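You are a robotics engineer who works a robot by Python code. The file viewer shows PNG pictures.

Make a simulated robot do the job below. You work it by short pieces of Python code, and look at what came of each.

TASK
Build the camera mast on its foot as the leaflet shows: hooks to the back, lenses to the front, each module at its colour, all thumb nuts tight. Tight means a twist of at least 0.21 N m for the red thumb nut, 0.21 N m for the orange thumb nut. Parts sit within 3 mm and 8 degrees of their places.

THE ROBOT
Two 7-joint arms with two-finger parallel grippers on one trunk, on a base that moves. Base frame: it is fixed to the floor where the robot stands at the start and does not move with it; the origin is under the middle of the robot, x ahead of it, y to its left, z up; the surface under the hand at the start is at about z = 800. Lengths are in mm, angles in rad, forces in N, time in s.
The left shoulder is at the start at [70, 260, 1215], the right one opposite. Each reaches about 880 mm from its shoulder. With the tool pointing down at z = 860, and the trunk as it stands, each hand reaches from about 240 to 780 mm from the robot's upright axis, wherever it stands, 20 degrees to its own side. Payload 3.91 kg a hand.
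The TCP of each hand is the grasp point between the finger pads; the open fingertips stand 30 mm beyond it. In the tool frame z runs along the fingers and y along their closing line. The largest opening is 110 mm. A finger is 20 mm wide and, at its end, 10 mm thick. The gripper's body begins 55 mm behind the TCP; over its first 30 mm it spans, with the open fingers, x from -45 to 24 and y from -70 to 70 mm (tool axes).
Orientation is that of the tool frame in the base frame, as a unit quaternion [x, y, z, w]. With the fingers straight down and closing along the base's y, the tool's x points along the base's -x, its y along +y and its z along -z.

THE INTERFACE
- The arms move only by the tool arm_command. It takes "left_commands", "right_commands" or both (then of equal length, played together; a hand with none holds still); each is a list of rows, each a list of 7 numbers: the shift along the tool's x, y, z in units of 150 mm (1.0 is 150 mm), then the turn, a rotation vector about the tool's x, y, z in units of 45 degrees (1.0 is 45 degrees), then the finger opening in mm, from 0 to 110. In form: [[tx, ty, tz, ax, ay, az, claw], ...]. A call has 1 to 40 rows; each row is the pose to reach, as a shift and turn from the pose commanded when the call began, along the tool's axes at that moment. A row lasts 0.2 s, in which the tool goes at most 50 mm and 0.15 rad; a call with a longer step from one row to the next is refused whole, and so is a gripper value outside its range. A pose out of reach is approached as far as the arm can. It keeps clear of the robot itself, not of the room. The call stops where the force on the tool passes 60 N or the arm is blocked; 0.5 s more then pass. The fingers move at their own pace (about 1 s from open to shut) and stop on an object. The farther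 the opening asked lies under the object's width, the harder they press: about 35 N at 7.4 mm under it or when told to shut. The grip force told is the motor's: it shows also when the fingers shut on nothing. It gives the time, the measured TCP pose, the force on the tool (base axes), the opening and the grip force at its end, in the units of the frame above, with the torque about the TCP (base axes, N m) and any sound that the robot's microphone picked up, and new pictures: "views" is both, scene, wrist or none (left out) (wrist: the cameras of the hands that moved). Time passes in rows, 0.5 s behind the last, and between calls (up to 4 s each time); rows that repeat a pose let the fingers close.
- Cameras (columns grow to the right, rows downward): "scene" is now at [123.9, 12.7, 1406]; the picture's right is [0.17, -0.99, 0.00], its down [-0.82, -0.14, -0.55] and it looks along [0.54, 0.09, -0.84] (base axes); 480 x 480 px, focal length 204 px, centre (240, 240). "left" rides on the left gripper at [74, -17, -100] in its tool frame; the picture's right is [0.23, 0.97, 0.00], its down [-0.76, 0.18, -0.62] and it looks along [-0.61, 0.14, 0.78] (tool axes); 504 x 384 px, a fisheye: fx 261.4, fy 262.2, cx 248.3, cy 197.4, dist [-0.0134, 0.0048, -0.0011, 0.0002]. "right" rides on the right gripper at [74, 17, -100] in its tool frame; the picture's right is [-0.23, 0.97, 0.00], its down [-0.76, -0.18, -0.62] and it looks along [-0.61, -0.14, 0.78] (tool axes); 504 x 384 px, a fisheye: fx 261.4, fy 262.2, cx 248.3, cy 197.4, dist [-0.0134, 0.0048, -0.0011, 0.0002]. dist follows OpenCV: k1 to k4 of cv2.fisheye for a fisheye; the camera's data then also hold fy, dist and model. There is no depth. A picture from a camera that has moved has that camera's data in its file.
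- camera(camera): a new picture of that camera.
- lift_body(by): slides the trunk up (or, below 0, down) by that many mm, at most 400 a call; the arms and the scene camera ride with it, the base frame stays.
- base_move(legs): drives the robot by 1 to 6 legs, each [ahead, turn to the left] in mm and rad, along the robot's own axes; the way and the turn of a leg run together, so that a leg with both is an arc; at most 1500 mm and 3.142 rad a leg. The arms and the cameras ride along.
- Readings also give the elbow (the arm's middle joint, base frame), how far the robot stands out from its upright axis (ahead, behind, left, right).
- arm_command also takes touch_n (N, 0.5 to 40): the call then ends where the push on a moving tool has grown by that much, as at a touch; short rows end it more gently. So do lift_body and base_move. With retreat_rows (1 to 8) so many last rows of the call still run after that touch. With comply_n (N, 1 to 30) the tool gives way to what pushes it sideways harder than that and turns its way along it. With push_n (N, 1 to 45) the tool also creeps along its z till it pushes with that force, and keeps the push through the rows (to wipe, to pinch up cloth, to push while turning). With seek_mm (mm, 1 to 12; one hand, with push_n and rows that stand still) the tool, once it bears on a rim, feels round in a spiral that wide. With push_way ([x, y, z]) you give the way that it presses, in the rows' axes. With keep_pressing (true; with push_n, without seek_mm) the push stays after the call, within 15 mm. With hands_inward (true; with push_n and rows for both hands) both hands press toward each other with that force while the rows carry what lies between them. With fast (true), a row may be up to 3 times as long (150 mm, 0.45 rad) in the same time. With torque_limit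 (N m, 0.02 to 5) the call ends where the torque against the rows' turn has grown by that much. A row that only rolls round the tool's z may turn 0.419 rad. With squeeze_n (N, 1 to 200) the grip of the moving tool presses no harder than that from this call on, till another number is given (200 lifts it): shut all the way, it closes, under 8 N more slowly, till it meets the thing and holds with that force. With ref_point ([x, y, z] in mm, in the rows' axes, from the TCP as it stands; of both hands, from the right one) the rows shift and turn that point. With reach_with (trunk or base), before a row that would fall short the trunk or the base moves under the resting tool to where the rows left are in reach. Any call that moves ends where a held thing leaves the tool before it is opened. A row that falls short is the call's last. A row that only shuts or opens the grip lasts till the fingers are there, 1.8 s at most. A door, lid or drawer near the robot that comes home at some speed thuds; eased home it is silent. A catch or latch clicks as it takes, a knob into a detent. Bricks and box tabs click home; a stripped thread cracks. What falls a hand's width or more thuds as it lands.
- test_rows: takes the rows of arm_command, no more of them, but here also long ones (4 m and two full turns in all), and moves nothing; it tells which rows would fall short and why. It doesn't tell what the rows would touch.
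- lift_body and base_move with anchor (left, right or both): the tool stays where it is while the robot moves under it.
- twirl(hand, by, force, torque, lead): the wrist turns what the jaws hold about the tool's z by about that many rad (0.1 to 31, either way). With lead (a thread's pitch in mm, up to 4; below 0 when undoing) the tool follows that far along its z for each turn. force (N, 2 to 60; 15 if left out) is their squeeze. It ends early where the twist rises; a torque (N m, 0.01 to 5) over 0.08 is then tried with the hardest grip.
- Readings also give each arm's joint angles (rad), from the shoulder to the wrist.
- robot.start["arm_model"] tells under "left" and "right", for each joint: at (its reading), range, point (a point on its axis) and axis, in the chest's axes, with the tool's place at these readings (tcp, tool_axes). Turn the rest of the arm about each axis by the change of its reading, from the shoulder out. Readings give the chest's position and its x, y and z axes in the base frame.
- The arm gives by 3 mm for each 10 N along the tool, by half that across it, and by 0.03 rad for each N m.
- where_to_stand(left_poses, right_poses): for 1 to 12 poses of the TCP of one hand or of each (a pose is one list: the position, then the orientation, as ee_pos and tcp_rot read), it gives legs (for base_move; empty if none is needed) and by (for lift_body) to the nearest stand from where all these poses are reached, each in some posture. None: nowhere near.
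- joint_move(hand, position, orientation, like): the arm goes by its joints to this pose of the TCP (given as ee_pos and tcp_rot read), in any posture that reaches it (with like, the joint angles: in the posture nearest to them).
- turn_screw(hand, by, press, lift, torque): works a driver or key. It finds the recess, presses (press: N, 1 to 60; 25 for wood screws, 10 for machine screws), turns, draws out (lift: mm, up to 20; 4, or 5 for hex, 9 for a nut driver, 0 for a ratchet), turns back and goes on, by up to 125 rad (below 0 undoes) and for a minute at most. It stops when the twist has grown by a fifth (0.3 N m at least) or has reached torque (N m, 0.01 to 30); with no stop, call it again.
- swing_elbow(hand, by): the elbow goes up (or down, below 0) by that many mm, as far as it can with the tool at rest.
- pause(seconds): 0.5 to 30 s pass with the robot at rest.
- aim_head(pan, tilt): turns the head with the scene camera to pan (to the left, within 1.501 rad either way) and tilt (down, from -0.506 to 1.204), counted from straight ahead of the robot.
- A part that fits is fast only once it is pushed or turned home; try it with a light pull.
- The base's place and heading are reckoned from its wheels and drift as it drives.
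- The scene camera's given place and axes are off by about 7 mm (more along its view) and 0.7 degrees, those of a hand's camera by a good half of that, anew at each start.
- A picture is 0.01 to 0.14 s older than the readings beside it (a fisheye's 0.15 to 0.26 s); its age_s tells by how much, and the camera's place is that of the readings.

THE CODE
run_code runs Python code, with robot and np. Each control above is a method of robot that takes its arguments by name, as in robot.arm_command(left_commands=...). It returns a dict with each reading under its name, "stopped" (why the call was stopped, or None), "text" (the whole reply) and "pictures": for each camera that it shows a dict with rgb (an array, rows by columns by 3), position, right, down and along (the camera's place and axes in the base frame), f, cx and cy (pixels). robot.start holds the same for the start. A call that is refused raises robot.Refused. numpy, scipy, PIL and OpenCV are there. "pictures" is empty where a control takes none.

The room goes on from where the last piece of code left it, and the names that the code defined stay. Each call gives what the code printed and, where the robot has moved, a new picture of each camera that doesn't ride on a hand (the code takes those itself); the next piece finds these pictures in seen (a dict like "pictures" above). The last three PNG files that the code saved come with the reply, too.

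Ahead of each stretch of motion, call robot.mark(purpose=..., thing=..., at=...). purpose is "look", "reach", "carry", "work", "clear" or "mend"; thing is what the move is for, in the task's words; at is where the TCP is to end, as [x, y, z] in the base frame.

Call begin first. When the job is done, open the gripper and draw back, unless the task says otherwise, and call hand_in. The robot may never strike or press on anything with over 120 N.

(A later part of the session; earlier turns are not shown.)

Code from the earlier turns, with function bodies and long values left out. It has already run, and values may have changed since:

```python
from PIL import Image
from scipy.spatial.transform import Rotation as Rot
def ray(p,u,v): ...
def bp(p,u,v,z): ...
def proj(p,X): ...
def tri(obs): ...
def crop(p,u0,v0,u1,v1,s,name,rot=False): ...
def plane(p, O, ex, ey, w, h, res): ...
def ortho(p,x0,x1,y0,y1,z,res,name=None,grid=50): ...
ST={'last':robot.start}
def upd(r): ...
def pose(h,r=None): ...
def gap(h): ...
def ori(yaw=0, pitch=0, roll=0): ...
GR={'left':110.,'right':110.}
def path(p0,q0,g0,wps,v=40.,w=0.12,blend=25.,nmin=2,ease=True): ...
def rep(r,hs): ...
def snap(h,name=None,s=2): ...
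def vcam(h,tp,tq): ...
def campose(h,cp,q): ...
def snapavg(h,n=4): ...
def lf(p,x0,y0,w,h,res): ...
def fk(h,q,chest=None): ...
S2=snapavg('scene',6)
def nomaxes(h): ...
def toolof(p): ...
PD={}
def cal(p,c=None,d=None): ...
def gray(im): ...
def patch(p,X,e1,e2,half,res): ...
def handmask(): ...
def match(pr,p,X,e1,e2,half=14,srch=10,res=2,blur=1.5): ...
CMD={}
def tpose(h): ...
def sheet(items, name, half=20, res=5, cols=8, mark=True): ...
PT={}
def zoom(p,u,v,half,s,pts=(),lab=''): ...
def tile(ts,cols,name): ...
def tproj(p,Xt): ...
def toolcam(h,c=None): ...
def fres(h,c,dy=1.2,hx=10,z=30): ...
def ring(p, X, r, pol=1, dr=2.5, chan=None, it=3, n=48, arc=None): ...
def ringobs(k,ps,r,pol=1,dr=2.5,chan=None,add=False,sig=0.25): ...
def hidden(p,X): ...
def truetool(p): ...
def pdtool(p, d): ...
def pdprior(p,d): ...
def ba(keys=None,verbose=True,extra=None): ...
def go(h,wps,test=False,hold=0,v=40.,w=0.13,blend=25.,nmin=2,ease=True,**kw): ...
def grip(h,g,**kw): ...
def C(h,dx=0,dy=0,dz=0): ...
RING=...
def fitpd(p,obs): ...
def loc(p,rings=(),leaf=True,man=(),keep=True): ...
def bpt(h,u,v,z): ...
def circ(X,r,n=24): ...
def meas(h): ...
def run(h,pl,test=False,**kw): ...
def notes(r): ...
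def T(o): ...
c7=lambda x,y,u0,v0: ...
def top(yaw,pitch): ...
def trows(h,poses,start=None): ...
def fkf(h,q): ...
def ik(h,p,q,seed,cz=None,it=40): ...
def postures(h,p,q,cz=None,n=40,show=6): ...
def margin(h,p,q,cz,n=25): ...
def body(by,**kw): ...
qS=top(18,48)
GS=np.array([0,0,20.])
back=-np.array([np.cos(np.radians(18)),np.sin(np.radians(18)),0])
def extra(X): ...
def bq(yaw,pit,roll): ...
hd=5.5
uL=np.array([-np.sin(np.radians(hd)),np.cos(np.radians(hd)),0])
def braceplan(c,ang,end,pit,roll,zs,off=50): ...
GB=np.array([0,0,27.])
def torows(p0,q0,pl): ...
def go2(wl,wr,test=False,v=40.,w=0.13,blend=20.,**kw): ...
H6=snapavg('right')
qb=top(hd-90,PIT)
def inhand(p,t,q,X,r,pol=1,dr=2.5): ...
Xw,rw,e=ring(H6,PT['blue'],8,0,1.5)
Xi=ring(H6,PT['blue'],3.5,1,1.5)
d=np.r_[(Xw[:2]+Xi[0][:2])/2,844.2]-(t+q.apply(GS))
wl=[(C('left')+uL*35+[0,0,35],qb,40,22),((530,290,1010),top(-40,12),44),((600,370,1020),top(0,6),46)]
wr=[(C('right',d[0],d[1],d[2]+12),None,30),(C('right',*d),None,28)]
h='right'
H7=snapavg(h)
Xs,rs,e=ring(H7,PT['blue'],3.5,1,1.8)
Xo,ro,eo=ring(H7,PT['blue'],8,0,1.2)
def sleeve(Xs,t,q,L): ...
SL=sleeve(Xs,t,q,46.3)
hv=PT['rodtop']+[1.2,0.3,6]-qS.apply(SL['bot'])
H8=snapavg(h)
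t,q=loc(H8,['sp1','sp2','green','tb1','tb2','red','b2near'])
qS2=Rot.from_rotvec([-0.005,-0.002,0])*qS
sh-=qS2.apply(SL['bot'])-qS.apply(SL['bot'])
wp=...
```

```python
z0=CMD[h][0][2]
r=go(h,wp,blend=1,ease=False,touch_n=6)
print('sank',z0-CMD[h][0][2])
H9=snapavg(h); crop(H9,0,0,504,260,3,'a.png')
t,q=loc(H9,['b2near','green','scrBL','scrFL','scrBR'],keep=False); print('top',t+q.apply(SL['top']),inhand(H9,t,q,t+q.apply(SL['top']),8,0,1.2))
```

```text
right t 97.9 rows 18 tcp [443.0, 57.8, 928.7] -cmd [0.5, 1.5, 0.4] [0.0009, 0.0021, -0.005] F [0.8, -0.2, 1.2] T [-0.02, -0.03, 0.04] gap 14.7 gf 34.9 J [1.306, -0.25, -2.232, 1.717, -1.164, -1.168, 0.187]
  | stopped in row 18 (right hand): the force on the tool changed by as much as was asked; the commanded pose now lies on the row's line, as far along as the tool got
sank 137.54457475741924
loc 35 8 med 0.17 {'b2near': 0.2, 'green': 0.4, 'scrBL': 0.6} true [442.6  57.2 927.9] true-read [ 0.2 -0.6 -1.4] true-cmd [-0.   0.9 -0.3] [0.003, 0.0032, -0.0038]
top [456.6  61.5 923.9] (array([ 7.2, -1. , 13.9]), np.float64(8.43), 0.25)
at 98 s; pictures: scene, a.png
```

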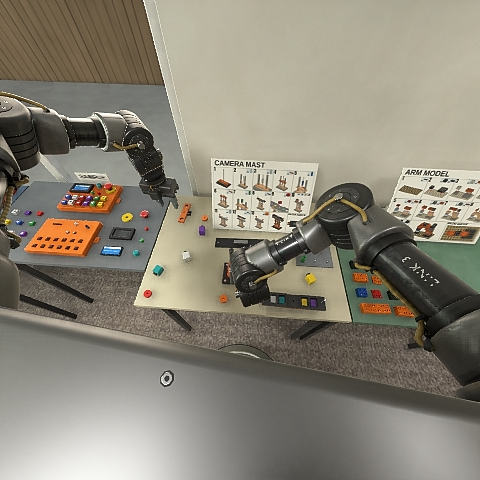

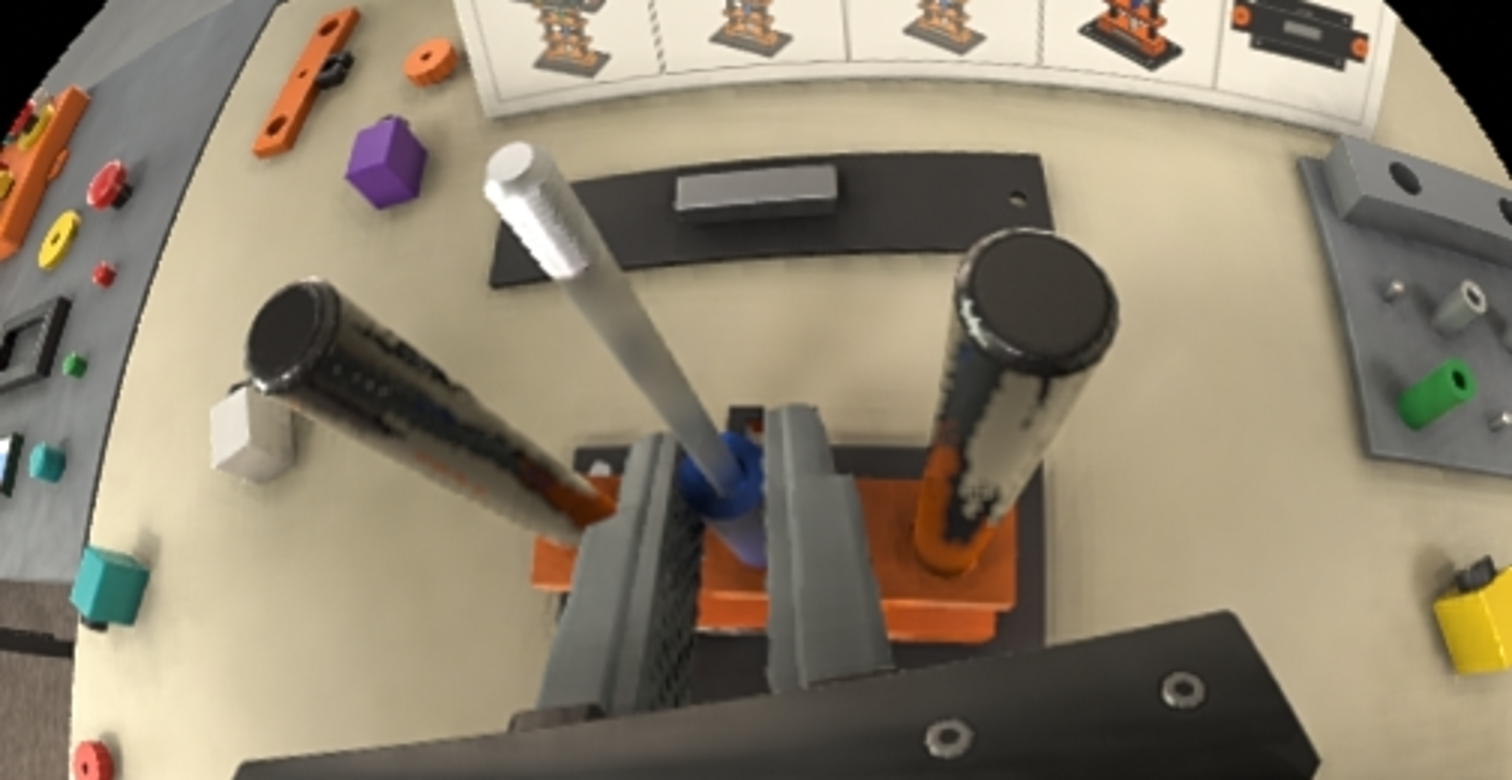

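```python
RING.pop('scrFL',None)
ang2=np.degrees(np.arctan2(*(PT['b2far']-PT['b2near'])[[1,0]])); u2=np.array([np.cos(np.radians(ang2)),np.sin(np.radians(ang2)),0]); print(ang2)
for cz in (1130,1200,1270):
    print(cz)
    for pit in (0,8):
        pl=braceplan(PT['b2mid'],ang2,-1,pit,180,930,40)
        print('  brace2',pit,[margin('left',*pl[i],cz,15)[0] for i in(1,4,6)])
    print('  nut pick',margin('left',[315,400,832],ori(0),cz,15)[0],'nut top',margin('left',[457,61,1045],ori(-90),cz,15)[0],margin('left',[448,161,1080],ori(-90),cz,15)[0],margin('left',[467,-39,1080],ori(-90),cz,15)[0],'or2',margin('left',[704,286,832],ori(-90),cz,15)[0])
    print('  right: green',margin('right',[556,-170,850],top(5,0),cz,15)[0],margin('right',[457,61,1055],top(5,0),cz,15)[0],'bar',margin('right',[377,-134,835],ori(-85),cz,15)[0],margin('right',[457,61,1055],ori(-265),cz,15)[0],'spacer L',margin('right',[448,161,1085],ori(-175),cz,15)[0])
```

```text
1.348697923802439
1130
  brace2 0 [np.float64(0.19), np.float64(0.15), np.float64(0.28)]
  brace2 8 [np.float64(0.35), np.float64(0.1), np.float64(0.27)]
  nut pick 0.04 nut top 0.25 0.0 0.21 or2 0.14
  right: green 0.35 0.23 bar 0.23 0.14 spacer L -1
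1200
  brace2 0 [np.float64(0.14), np.float64(0.42), np.float64(0.41)]
  brace2 8 [np.float64(0.26), np.float64(0.26), -1]
  nut pick 0.05 nut top 0.46 0.2 0.29 or2 0.33
  right: green 0.16 0.25 bar 0.18 0.14 spacer L -1
1270
  brace2 0 [np.float64(0.41), np.float64(0.09), np.float64(0.2)]
  brace2 8 [np.float64(0.42), np.float64(0.3), np.float64(0.09)]
  nut pick 0.17 nut top 0.02 0.16 0.28 or2 0.45
  right: green 0.27 0.01 bar 0.24 0.05 spacer L -1
at 98 s; pictures: none, as the robot has not moved
```

```python
DZ=145
for pit in (0,5,10):
    pl=braceplan(PT['b2mid'],ang2,-1,pit,180,930,40)
    print(pit,trows('left',[(p+[0,0,DZ],q) for p,q in pl]))
for qG in (top(5.5,0),top(20,20),top(45,20)):
    gg=np.array([556,-169.7,832])-qG.apply(GS); gi=np.array([457.4,61,958])-qG.apply(GS)
    print(trows('right',[(C('right')+back*45+[0,0,15],qS),(np.array([430,-60,1000.]),top(15,35)),(gg+[0,0,35+DZ],qG),(gg+[0,0,DZ],qG),(gg+[0,0,100+DZ],qG),(gi+[0,-80,85+DZ],qG),(gi+[0,0,85+DZ],qG),(gi+[0,0,DZ],qG),(gi+[0,0,80+DZ],qG),
       (np.array([377,-134,900.+DZ]),ori(-85.5)),(np.array([377,-134,835.+DZ]),ori(-85.5)),(np.array([400,-110,1000.+DZ]),ori(-130)),(np.array([430,-50,1060.+DZ]),ori(-200)),(np.array([457,61,1060.+DZ]),ori(-264.5)),(np.array([457,61,1000.+DZ]),ori(-264.5))]))
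```

```text
0 every row is in reach
5 every row is in reach
10 every row is in reach
right hand would fall short: row 3, 4, 5, 6, 7, 8, 9, 10, 11, 12, 13, 14, 15 (row 3: joint 6 at its end (1 is at the shoulder); short by 79.0 mm and 0.297 rad; another posture of the arm reaches the last pose; with reach_with the robot looks for a place from which the rows are in reach)
right hand would fall short: row 3, 4, 5, 6, 7, 8, 9, 10, 11, 12, 13, 14, 15 (row 3: the arm would meet the robot's body; short by 87.0 mm and 0.14 rad; another posture of the arm reaches the last pose; with reach_with the robot looks for a place from which the rows are in reach)
right hand would fall short: row 3, 4, 5, 6, 7, 8, 9, 10, 11, 12, 13, 14, 15 (row 3: the arm would meet the robot's body; short by 127.0 mm and 0.436 rad; another posture of the arm reaches the last pose; with reach_with the robot looks for a place from which the rows are in reach)
at 98 s; pictures: scene
```

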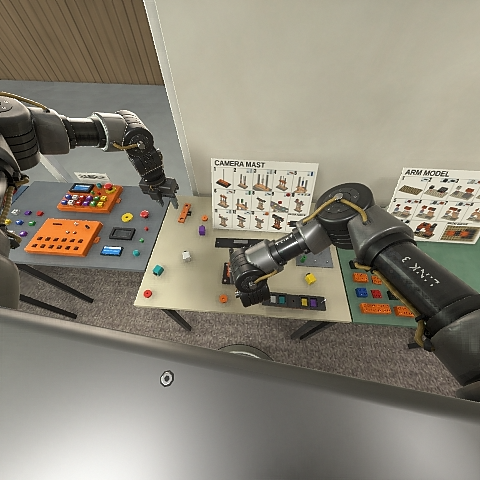

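```python
qG=top(5.5,0); gg=np.array([556,-169.7,832])-qG.apply(GS); gi=np.array([457.4,61,958])-qG.apply(GS)
c=C('right')
opts={'A':[(c+back*35+[0,0,30],qS),(np.array([400,10,1030.]),top(14,20)),(np.array([450,-70,1060.]),qG),(gg+[0,0,35+DZ],qG)],
'B':[(c+back*35+[0,0,30],qS),(np.array([395,35,1050.]),top(14,10)),(np.array([430,-50,1070.]),qG),(gg+[0,0,35+DZ],qG)],
'C':[(c+back*45+[0,0,15],qS),(np.array([400,-20,970.]),top(10,15)),(np.array([450,-100,1000.]),qG),(gg+[0,0,35+DZ],qG)],
'D':[(c+back*45+[0,0,15],qS),(np.array([420,-80,970.]),top(18,40)),(gg+[0,0,35+DZ],qG)]}
for k,wp in opts.items():
    print(k,end=' '); go('right',wp,test=True)
    pl=path(*CMD['right'],28,wp,40,.13,25)
    print('   ',trows('right',[(p,q) for p,q,g in pl]+[(gg+[0,0,DZ],qG),(gg+[0,0,100+DZ],qG),(gi+[0,-80,85+DZ],qG),(gi+[0,0,85+DZ],qG),(gi+[0,0,DZ],qG),(gi+[0,0,80+DZ],qG),
       (np.array([377,-134,900.+DZ]),ori(-85.5)),(np.array([377,-134,835.+DZ]),ori(-85.5)),(np.array([400,-110,1000.+DZ]),ori(-130)),(np.array([430,-50,1060.+DZ]),ori(-200)),(np.array([457,61,1060.+DZ]),ori(-264.5)),(np.array([457,61,1000.+DZ]),ori(-264.5))]))
```

```text
A 14 every row is in reach
    every row is in reach
B 16 every row is in reach
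    every row is in reach
C 14 every row is in reach
    every row is in reach
D 12 every row is in reach
    every row is in reach
at 98 s; pictures: scene
```

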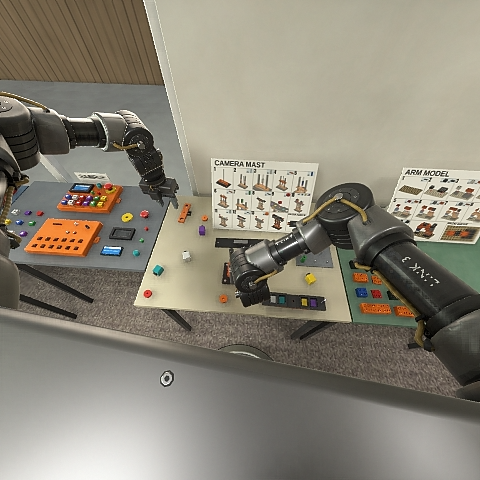

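```python
PIT=8; OFF=40
qa=top(ang2,PIT); qb=top(hd+90,PIT)
a=np.r_[PT['b2mid'][:2],806.4]-OFF*u2-qa.apply(GB)
wl=[(a+[0,0,DZ+45],qa,44)]
wr=[(c+back*45+[0,0,15],qS,28,25),(np.array([420,-80,970.]),top(18,40),30),(gg+[0,0,40+DZ],qG,32)]
robot.mark(purpose='clear',thing='blue sleeve',at=wr[0][0].tolist())
grip('right',27)
go2(wl,wr,test=True)
robot.mark(purpose='reach',thing='brace',at=a.tolist())
go2(wl,wr)
M0=snapavg('left')
body(-DZ)
M1=snapavg('left'); K1=snapavg('right')
crop(M1,0,0,504,260,3,'a.png'); crop(K1,0,0,504,260,3,'b.png'); crop(M0,0,0,504,260,3,'c.png')
```

```text
right t 98.5 rows 1 tcp [443.4, 56.3, 927.7] -cmd [0.9, -0.0, -0.6] [0.0018, 0.0018, -0.0041] F [-0.2, -0.2, -0.2] T [0.04, -0.01, 0.01] gap 26.6 gf 0.0 J [1.306, -0.248, -2.236, 1.719, -1.159, -1.169, 0.185]
13 right hand would fall short: row 3 (row 3: joint 2, 5 at its end (1 is at the shoulder); short by 5.0 mm and 0.0 rad; another posture of the arm reaches the last pose; with reach_with the robot looks for a place from which the rows are in reach)
left t 100.6 rows 13 tcp [611.5, 375.7, 1018.1] -cmd [-69.1, -17.6, -5.0] [0.0026, 0.0303, -0.0275] F [-0.6, 0.4, -0.3] gap 46.1 J [1.646, 0.651, -2.086, 1.328, -1.045, 0.094, -0.866]
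right t 100.6 rows 13 tcp [408.1, 38.7, 941.6] -cmd [-147.9, 208.4, -95.4] [0.1761, -0.8162, 0.2014] F [0.4, 1.2, 0.1] gap 27.4 J [1.367, -0.408, -2.384, 1.854, -1.461, -1.115, 0.742]
  | right hand out of reach, approached as far as the arm can: row 3 (row 3: joint 2, 5 at its end (1 is at the shoulder); short by 5.0 mm and 0.0 rad)
chest [0.1, 1.4, 1265.0] {'right': [-147.1, 208.7, -98.3], 'left': [-68.1, -17.7, -9.8]}
  | stops so far: 1, the hardest at 87 N
  | stopped: the force on the tool passed its limit at 87 N (the readings are from after the stop); the commanded pose is now the measured one
at 103 s; hardest force stop 87 N; pictures: scene, a.png, b.png, c.png
```

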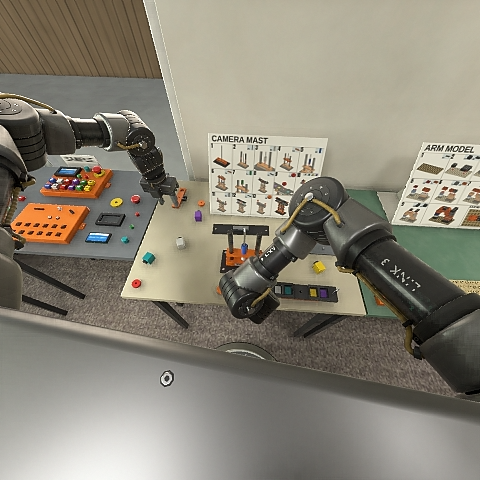

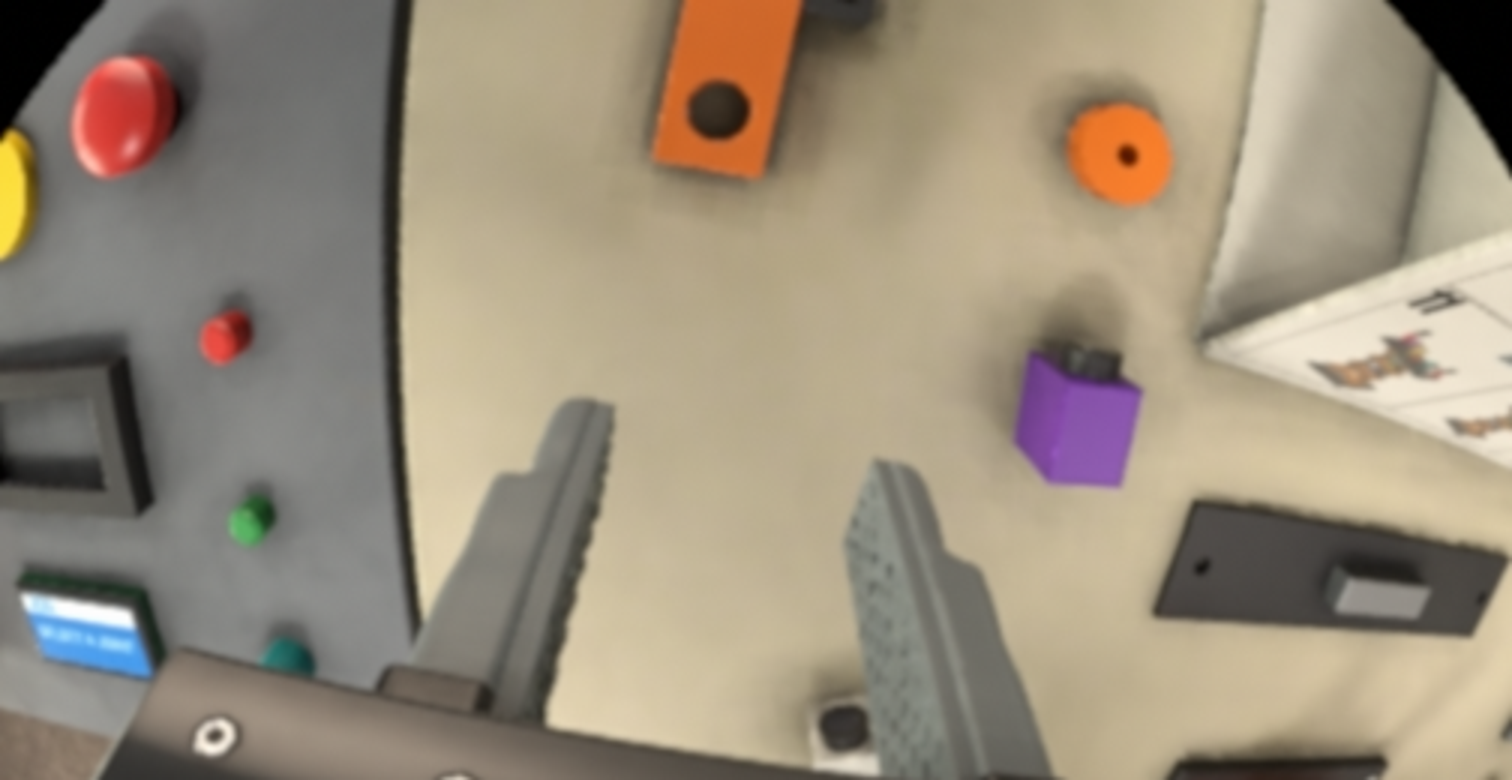

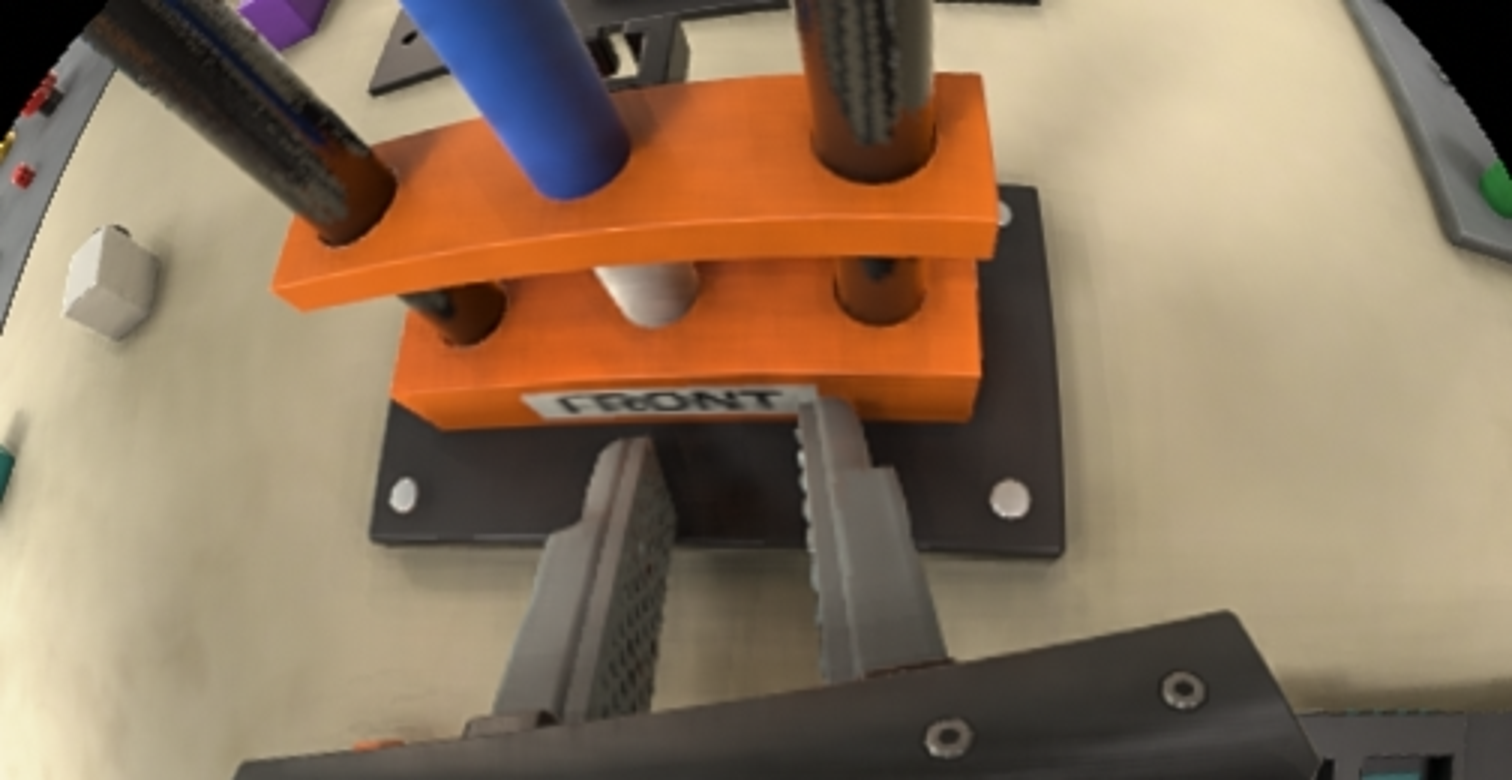

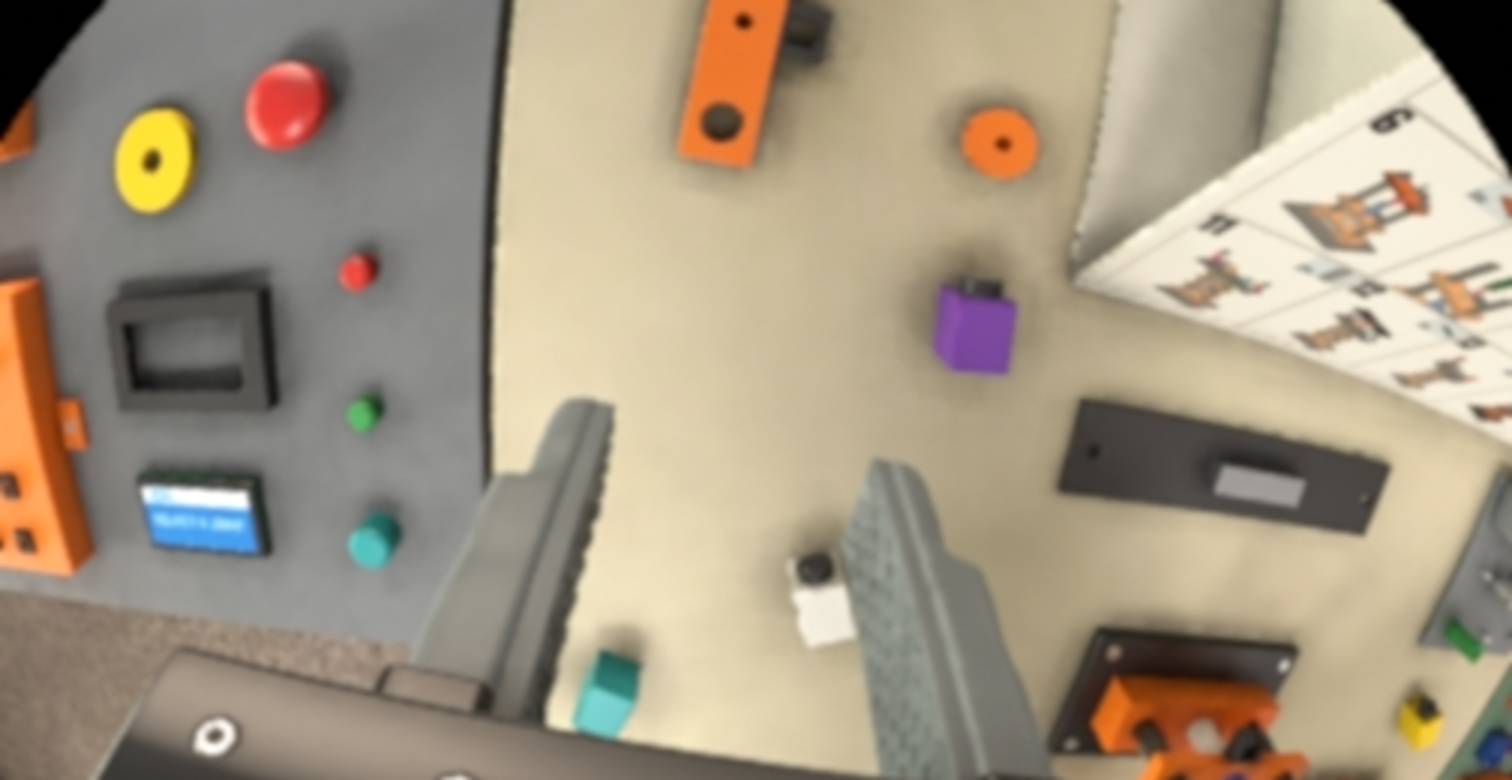

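```python
for k in CMD: CMD[k]=meas(k); print(k,CMD[k][0],np.round(CMD[k][1].apply([0,0,1]),3).tolist(),ST['last'][k+'_contact_force'],ST['last'][k+'_joint angles'])
GR['right']=27.4; GR['left']=46
print(ST['last']['text'])
S3=snapavg('scene',6)
crop(S3,190,215,360,335,8,'a.png')
Image.fromarray(np.vstack([ortho(S2,320,540,-280,160,822,2.6,None,20),ortho(S3,320,540,-280,160,822,2.6,None,20)])).save('b.png')
Image.fromarray(K1['rgb']).resize((1260,960),Image.BICUBIC).save('c.png')
t,q=CMD['right']
for c_ in ([-45,70,-55],[-45,70,-85],[-45,-70,-55],[-10,20,30]): print(c_,t+q.apply(c_))
```

```text
right [408.9  39.  837. ] [0.702, 0.232, -0.673] [-0.1, 0.4, -0.1] [1.361, -0.407, -2.389, 1.843, -1.442, -1.119, 0.721]
left [612.5 375.7 911.6] [0.109, 0.003, -0.994] [-0.5, 0.4, -0.1] [1.635, 0.646, -2.086, 1.319, -1.037, 0.091, -0.867]
t: 102.5
left_ee_pos: [612.9, 375.5, 912.0]
left_tcp_rot: [0.999, -0.002, 0.054, -0.002]
left_contact_force: [-0.5, 0.4, -0.1]
left_torque: [0.02, -0.03, 0.04]
left_finger_gap: 46.1
left_finger_force: 0.1
left_joint angles: [1.635, 0.646, -2.086, 1.319, -1.037, 0.091, -0.867]
left_elbow: [390.1, 465.5, 1271.7]
right_ee_pos: [409.3, 37.9, 837.6]
right_tcp_rot: [0.903, 0.141, 0.399, -0.066]
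right_contact_force: [-0.1, 0.4, -0.1]
right_torque: [0.0, -0.03, -0.01]
right_finger_gap: 27.4
right_finger_force: 0.0
right_joint angles: [1.361, -0.407, -2.389, 1.843, -1.442, -1.119, 0.721]
right_elbow: [394.1, -91.4, 1175.1]
trunk travel left (down, up): [-777.0, 163.0]
robot x, y, heading: [0.2, 0.3, 0.003]
stands out: [701.0, 284.0, 549.0, 334.0]
chest position: [0.1, 1.4, 1265.0]
chest axes: [[1.0, 0.0, -0.0004], [0.0, 1.0, -0.0003], [0.0004, 0.0003, 1.0]]
head pan, tilt: [0.169, 0.99]
stops so far: 1, the hardest at 87 N
stopped: the force on the tool passed its limit at 87 N (the readings are from after the stop); the commanded pose is now the measured one
[-45, 70, -55] [363.  -49.5 840.3]
[-45, 70, -85] [341.9 -56.4 860.5]
[-45, -70, -55] [319.9  83.7 841.2]
[-10, 20, 30] [429.8  24.9 809.3]
at 103 s; pictures: a.png, b.png, c.png
```

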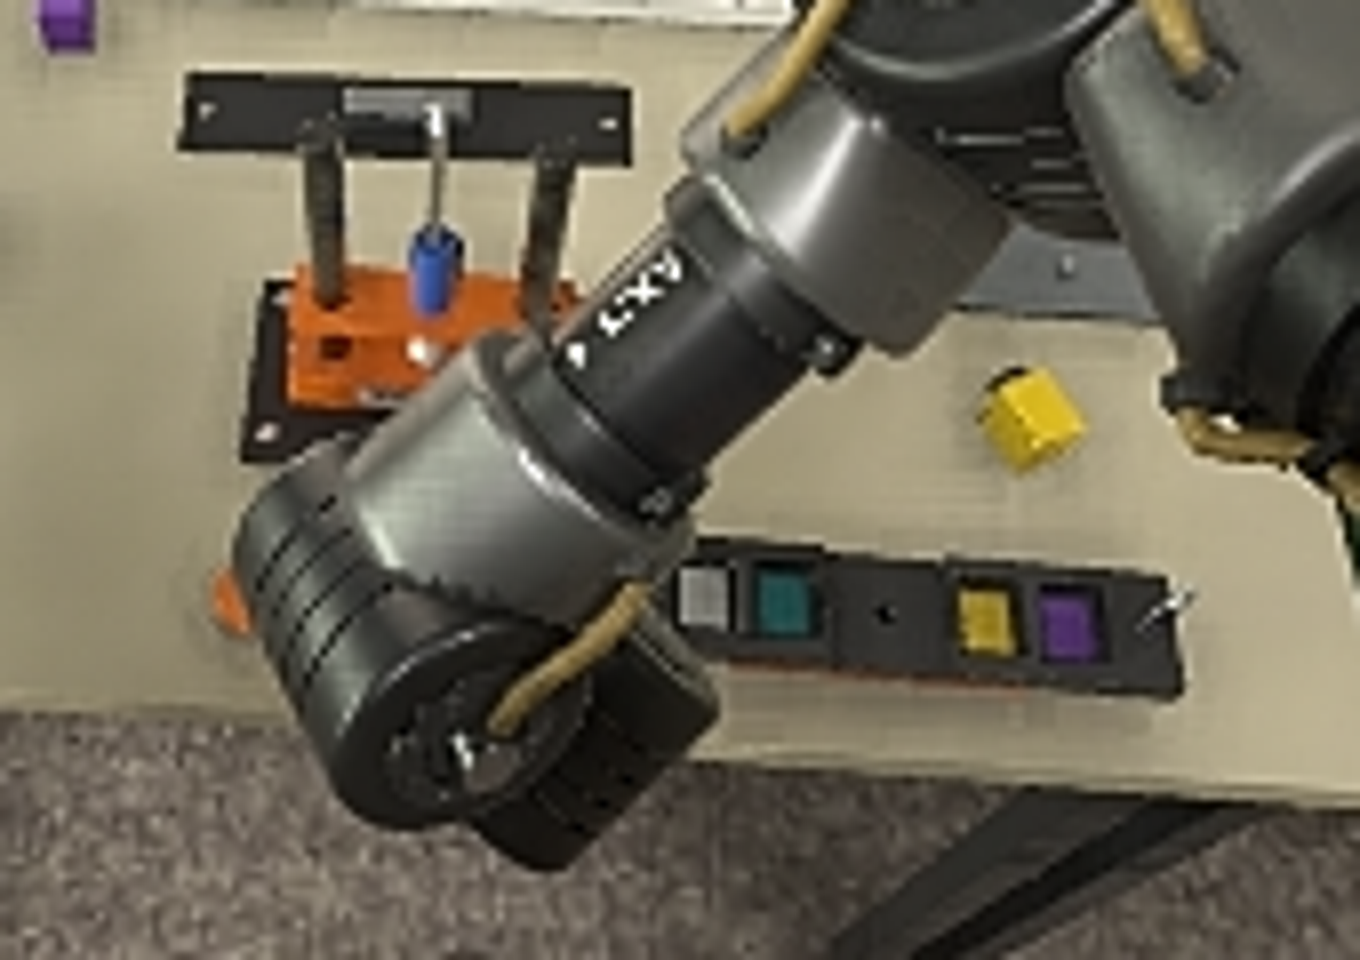

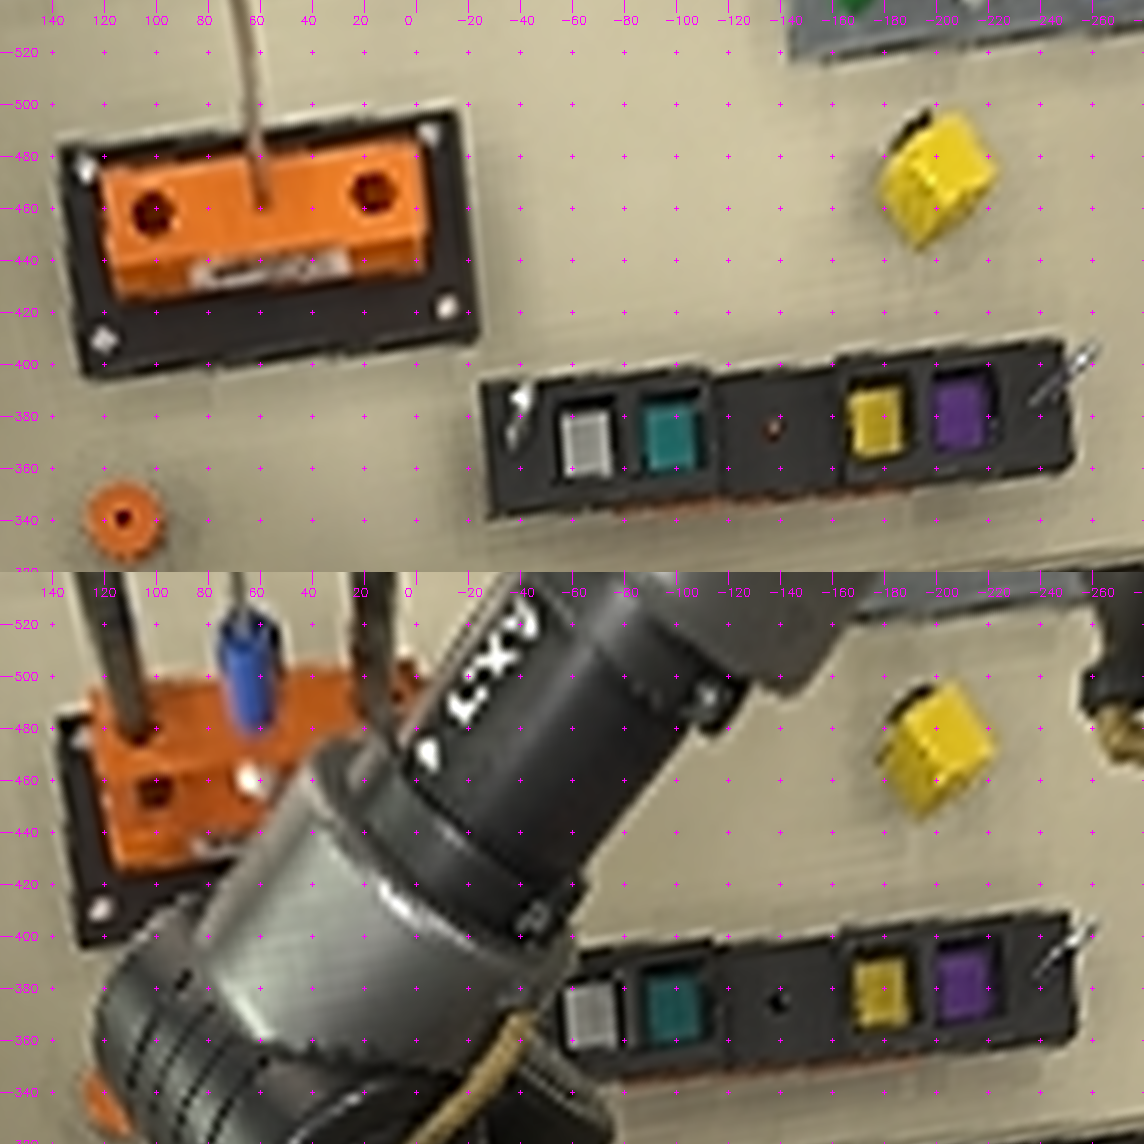

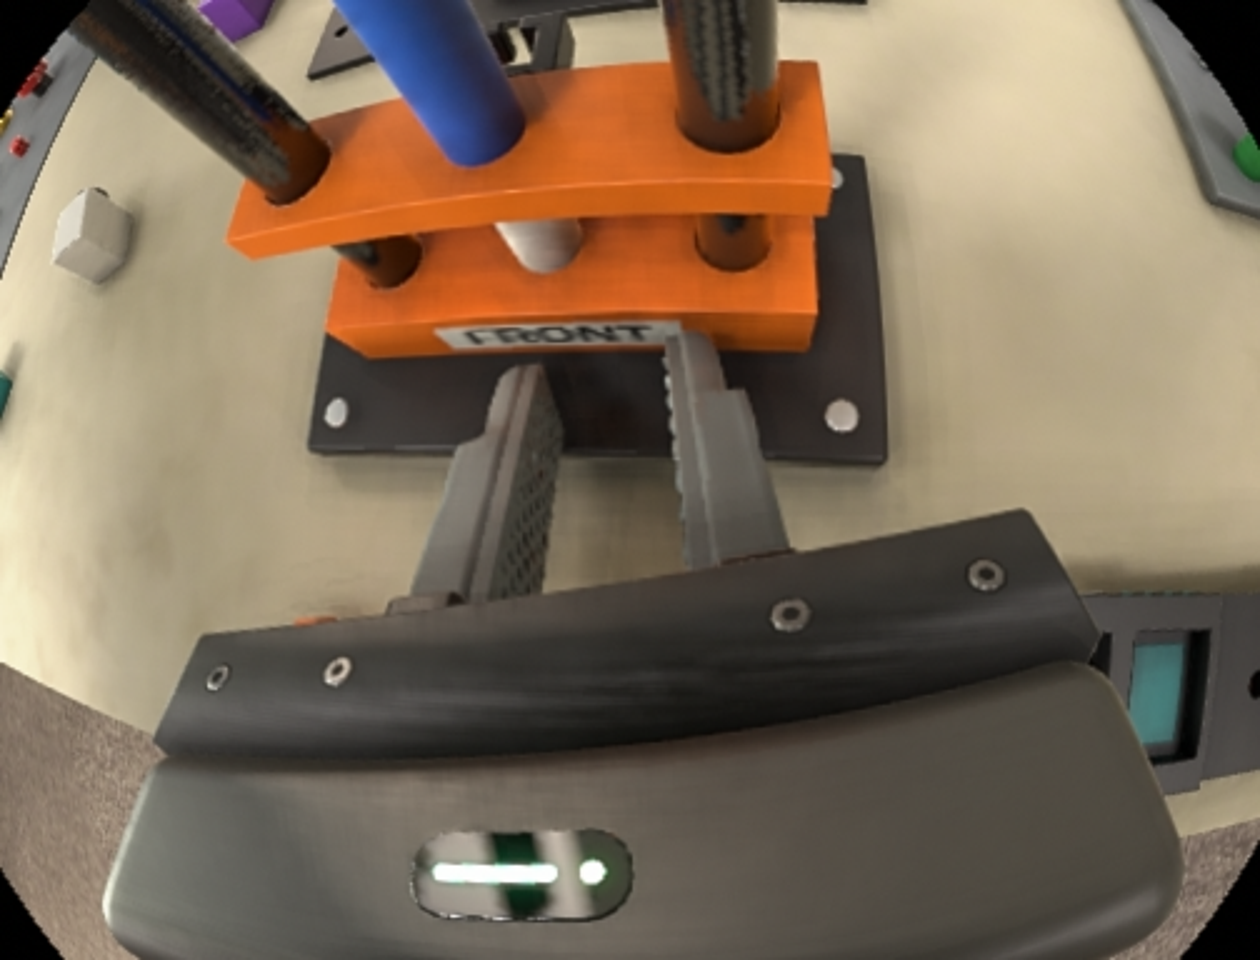

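```python
class Halt(Exception): pass
_arm=robot.arm_command
def safe_arm(**kw):
    tx=robot.test_rows(**{k:v for k,v in kw.items() if k.endswith('_commands')})['text']
    if 'every row is in reach' not in tx: raise Halt('not run: '+tx)
    return _arm(**kw)
def bad(r,kw):
    if 'out of reach' in r['text'] or (r['stopped'] and not any(k in kw for k in('touch_n','torque_limit','seek_mm'))) or 'passed its limit' in r['text']:
        for k in CMD: CMD[k]=meas(k)
        raise Halt('move ended early: '+str(r['stopped']))
def run(h,pl,test=False,**kw):
    p0,q0=CMD[h]; rows=torows(p0,q0,pl)
    if test:
        r=robot.test_rows(**{h+'_commands':rows}); print(len(rows),r['text']); return r
    b=meas(h)[0]-p0
    r=upd(safe_arm(**{h+'_commands':rows},**kw)); GR[h]=pl[-1][2]
    p1,q1=meas(h)
    if any(k in kw for k in('push_n','comply_n')): CMD[h]=(p1-np.clip(b,-1,1),pl[-1][1] if 'comply_n' not in kw else q1)
    elif r['stopped']:
        full=[(p0,q0,0)]+pl; best=None
        for a,c in zip(full[:-1],full[1:]):
            for s in np.linspace(0,1,41):
                pp=a[0]+(c[0]-a[0])*s; qq=a[1]*Rot.from_rotvec((a[1].inv()*c[1]).as_rotvec()*s)
                d=np.linalg.norm(pp-(p1-0.5*b))+50*(qq.inv()*q1).magnitude()
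                if best is None or d<best[0]: best=(d,pp,qq)
        CMD[h]=best[1:]
    else: CMD[h]=(pl[-1][0].copy(),pl[-1][1])
    print(h,'t',r['t'],'rows',len(rows),'tcp',np.round(p1,1).tolist(),'-cmd',np.round(p1-CMD[h][0],1).tolist(),np.round((q1*CMD[h][1].inv()).as_rotvec(),4).tolist(),'F',r[h+'_contact_force'],'T',r[h+'_torque'],'gap',r[h+'_finger_gap'],'gf',r[h+'_finger_force'],'J',r[h+'_joint angles'])
    notes(r); bad(r,kw)
    return r
def go2(wl,wr,test=False,v=40.,w=0.13,blend=20.,**kw):
    pls={k:path(*CMD[k],GR[k],x,v,w,blend) for k,x in(('left',wl),('right',wr))}
    n=max(len(x) for x in pls.values())
    for k,x in(('left',wl),('right',wr)): pls[k]=path(*CMD[k],GR[k],x,v,w,blend,nmin=n)
    rows={k+'_commands':torows(*CMD[k],pls[k]) for k in pls}
    if test: print(n,robot.test_rows(**rows)['text']); return
    r=upd(safe_arm(**rows,**kw))
    for k in pls:
        p1,q1=meas(k); GR[k]=pls[k][-1][2]; CMD[k]=(p1,q1) if r['stopped'] else (pls[k][-1][0].copy(),pls[k][-1][1])
        print(k,'t',r['t'],'rows',n,'tcp',np.round(p1,1).tolist(),'-cmd',np.round(p1-CMD[k][0],1).tolist(),np.round((q1*CMD[k][1].inv()).as_rotvec(),4).tolist(),'F',r[k+'_contact_force'],'gap',r[k+'_finger_gap'],'J',r[k+'_joint angles'])
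    notes(r); bad(r,kw); return r
c=C('right')
for name,wr in {'a':[(c+[0,1,25],top(18,43),28,12),(c+[0,0,70],top(18,28),28,20),(np.array([425,-70,930.]),top(12,12),30),(gg+[0,0,45],qG,32)],
          'b':[(c+[0,1,22],top(18,38),28,12),(c+[-3,0,60],top(16,20),28,20),(np.array([425,-70,930.]),top(12,8),30),(gg+[0,0,45],qG,32)]}.items():
    print(name,end=' '); go('right',wr,test=True,blend=10)
    pl=path(*CMD['right'],28,wr,40,.13,10)
    print('   ',trows('right',[(p,q) for p,q,g in pl]+[(gg,qG),(gg+[0,0,100],qG),(gi+[0,-80,85],qG),(gi+[0,0,85],qG),(gi,qG),(gi+[0,0,80],qG),
       (np.array([377,-134,900.]),ori(-85.5)),(np.array([377,-134,835.]),ori(-85.5)),(np.array([400,-110,1000.]),ori(-130)),(np.array([430,-50,1060.]),ori(-200)),(np.array([457,61,1060.]),ori(-264.5)),(np.array([457,61,1000.]),ori(-264.5))]))
pl=braceplan(PT['b2mid'],ang2,-1,8,180,930,40); print(trows('left',pl))
```

```text
a 14 every row is in reach
    every row is in reach
b 14 every row is in reach
    every row is in reach
left hand would fall short: row 7 (row 7: the arm would meet the other arm; short by 12.0 mm and 0.0 rad; the last pose is in reach with the trunk moved by -50.0 mm; with reach_with the robot looks for a place from which the rows are in reach)
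at 103 s; pictures: scene
```

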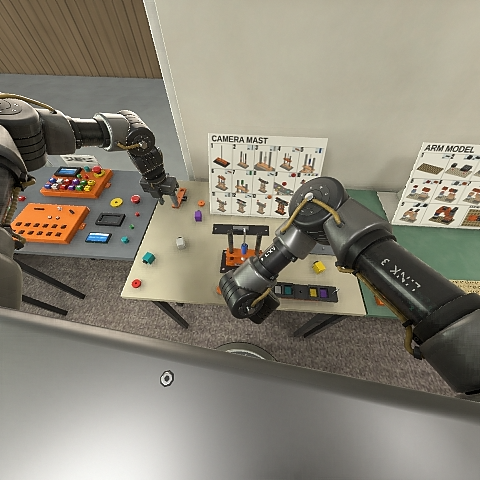

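```python
h='right'
robot.mark(purpose='mend',thing='green sleeve',at=(c+[0,0,70]).tolist())
r=go(h,[(c+back*2+[0,1,25],top(18,44),28,10),(c+back*4+[0,0,70],top(18,28),28,14)],blend=5,touch_n=10)
if r['stopped']: raise Halt('touch')
robot.mark(purpose='reach',thing='brace',at=a.tolist())
go2([(a+[0,0,42],qa,44)],[(np.array([425,-70,932.]),top(12,12),30),(gg+[-10,5,62],qG,32),(gg+[0,0,40],qG,32,20)])
M1=snapavg('left'); K1=snapavg('right')
crop(M1,0,0,504,260,3,'a.png'); crop(K1,0,0,504,260,3,'b.png')
```

```text
right t 105.9 rows 8 tcp [405.1, 37.3, 907.1] -cmd [-0.0, -0.4, 0.0] [0.0017, -0.0023, 0.0001] F [1.1, 0.1, 0.3] T [0.0, -0.01, -0.02] gap 27.4 gf 0.1 J [1.576, -0.22, -2.053, 1.998, -1.293, -0.656, 0.361]
  | stops so far: 1, the hardest at 87 N
left t 109.2 rows 10 tcp [681.1, 390.1, 876.3] -cmd [0.5, -3.2, 1.2] [0.0029, 0.0016, -0.0032] F [-0.7, 0.7, -0.4] gap 44.6 J [1.504, 0.44, -2.159, 0.791, -0.937, 0.302, -1.042]
right t 109.2 rows 10 tcp [555.4, -170.4, 892.5] -cmd [-0.6, -0.7, 0.5] [0.002, -0.007, 0.0036] F [0.3, 0.7, 0.2] gap 31.5 J [1.593, 0.304, -2.056, 1.487, -1.091, 0.054, -0.478]
  | stops so far: 1, the hardest at 87 N
at 109 s; pictures: scene, a.png, b.png
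```

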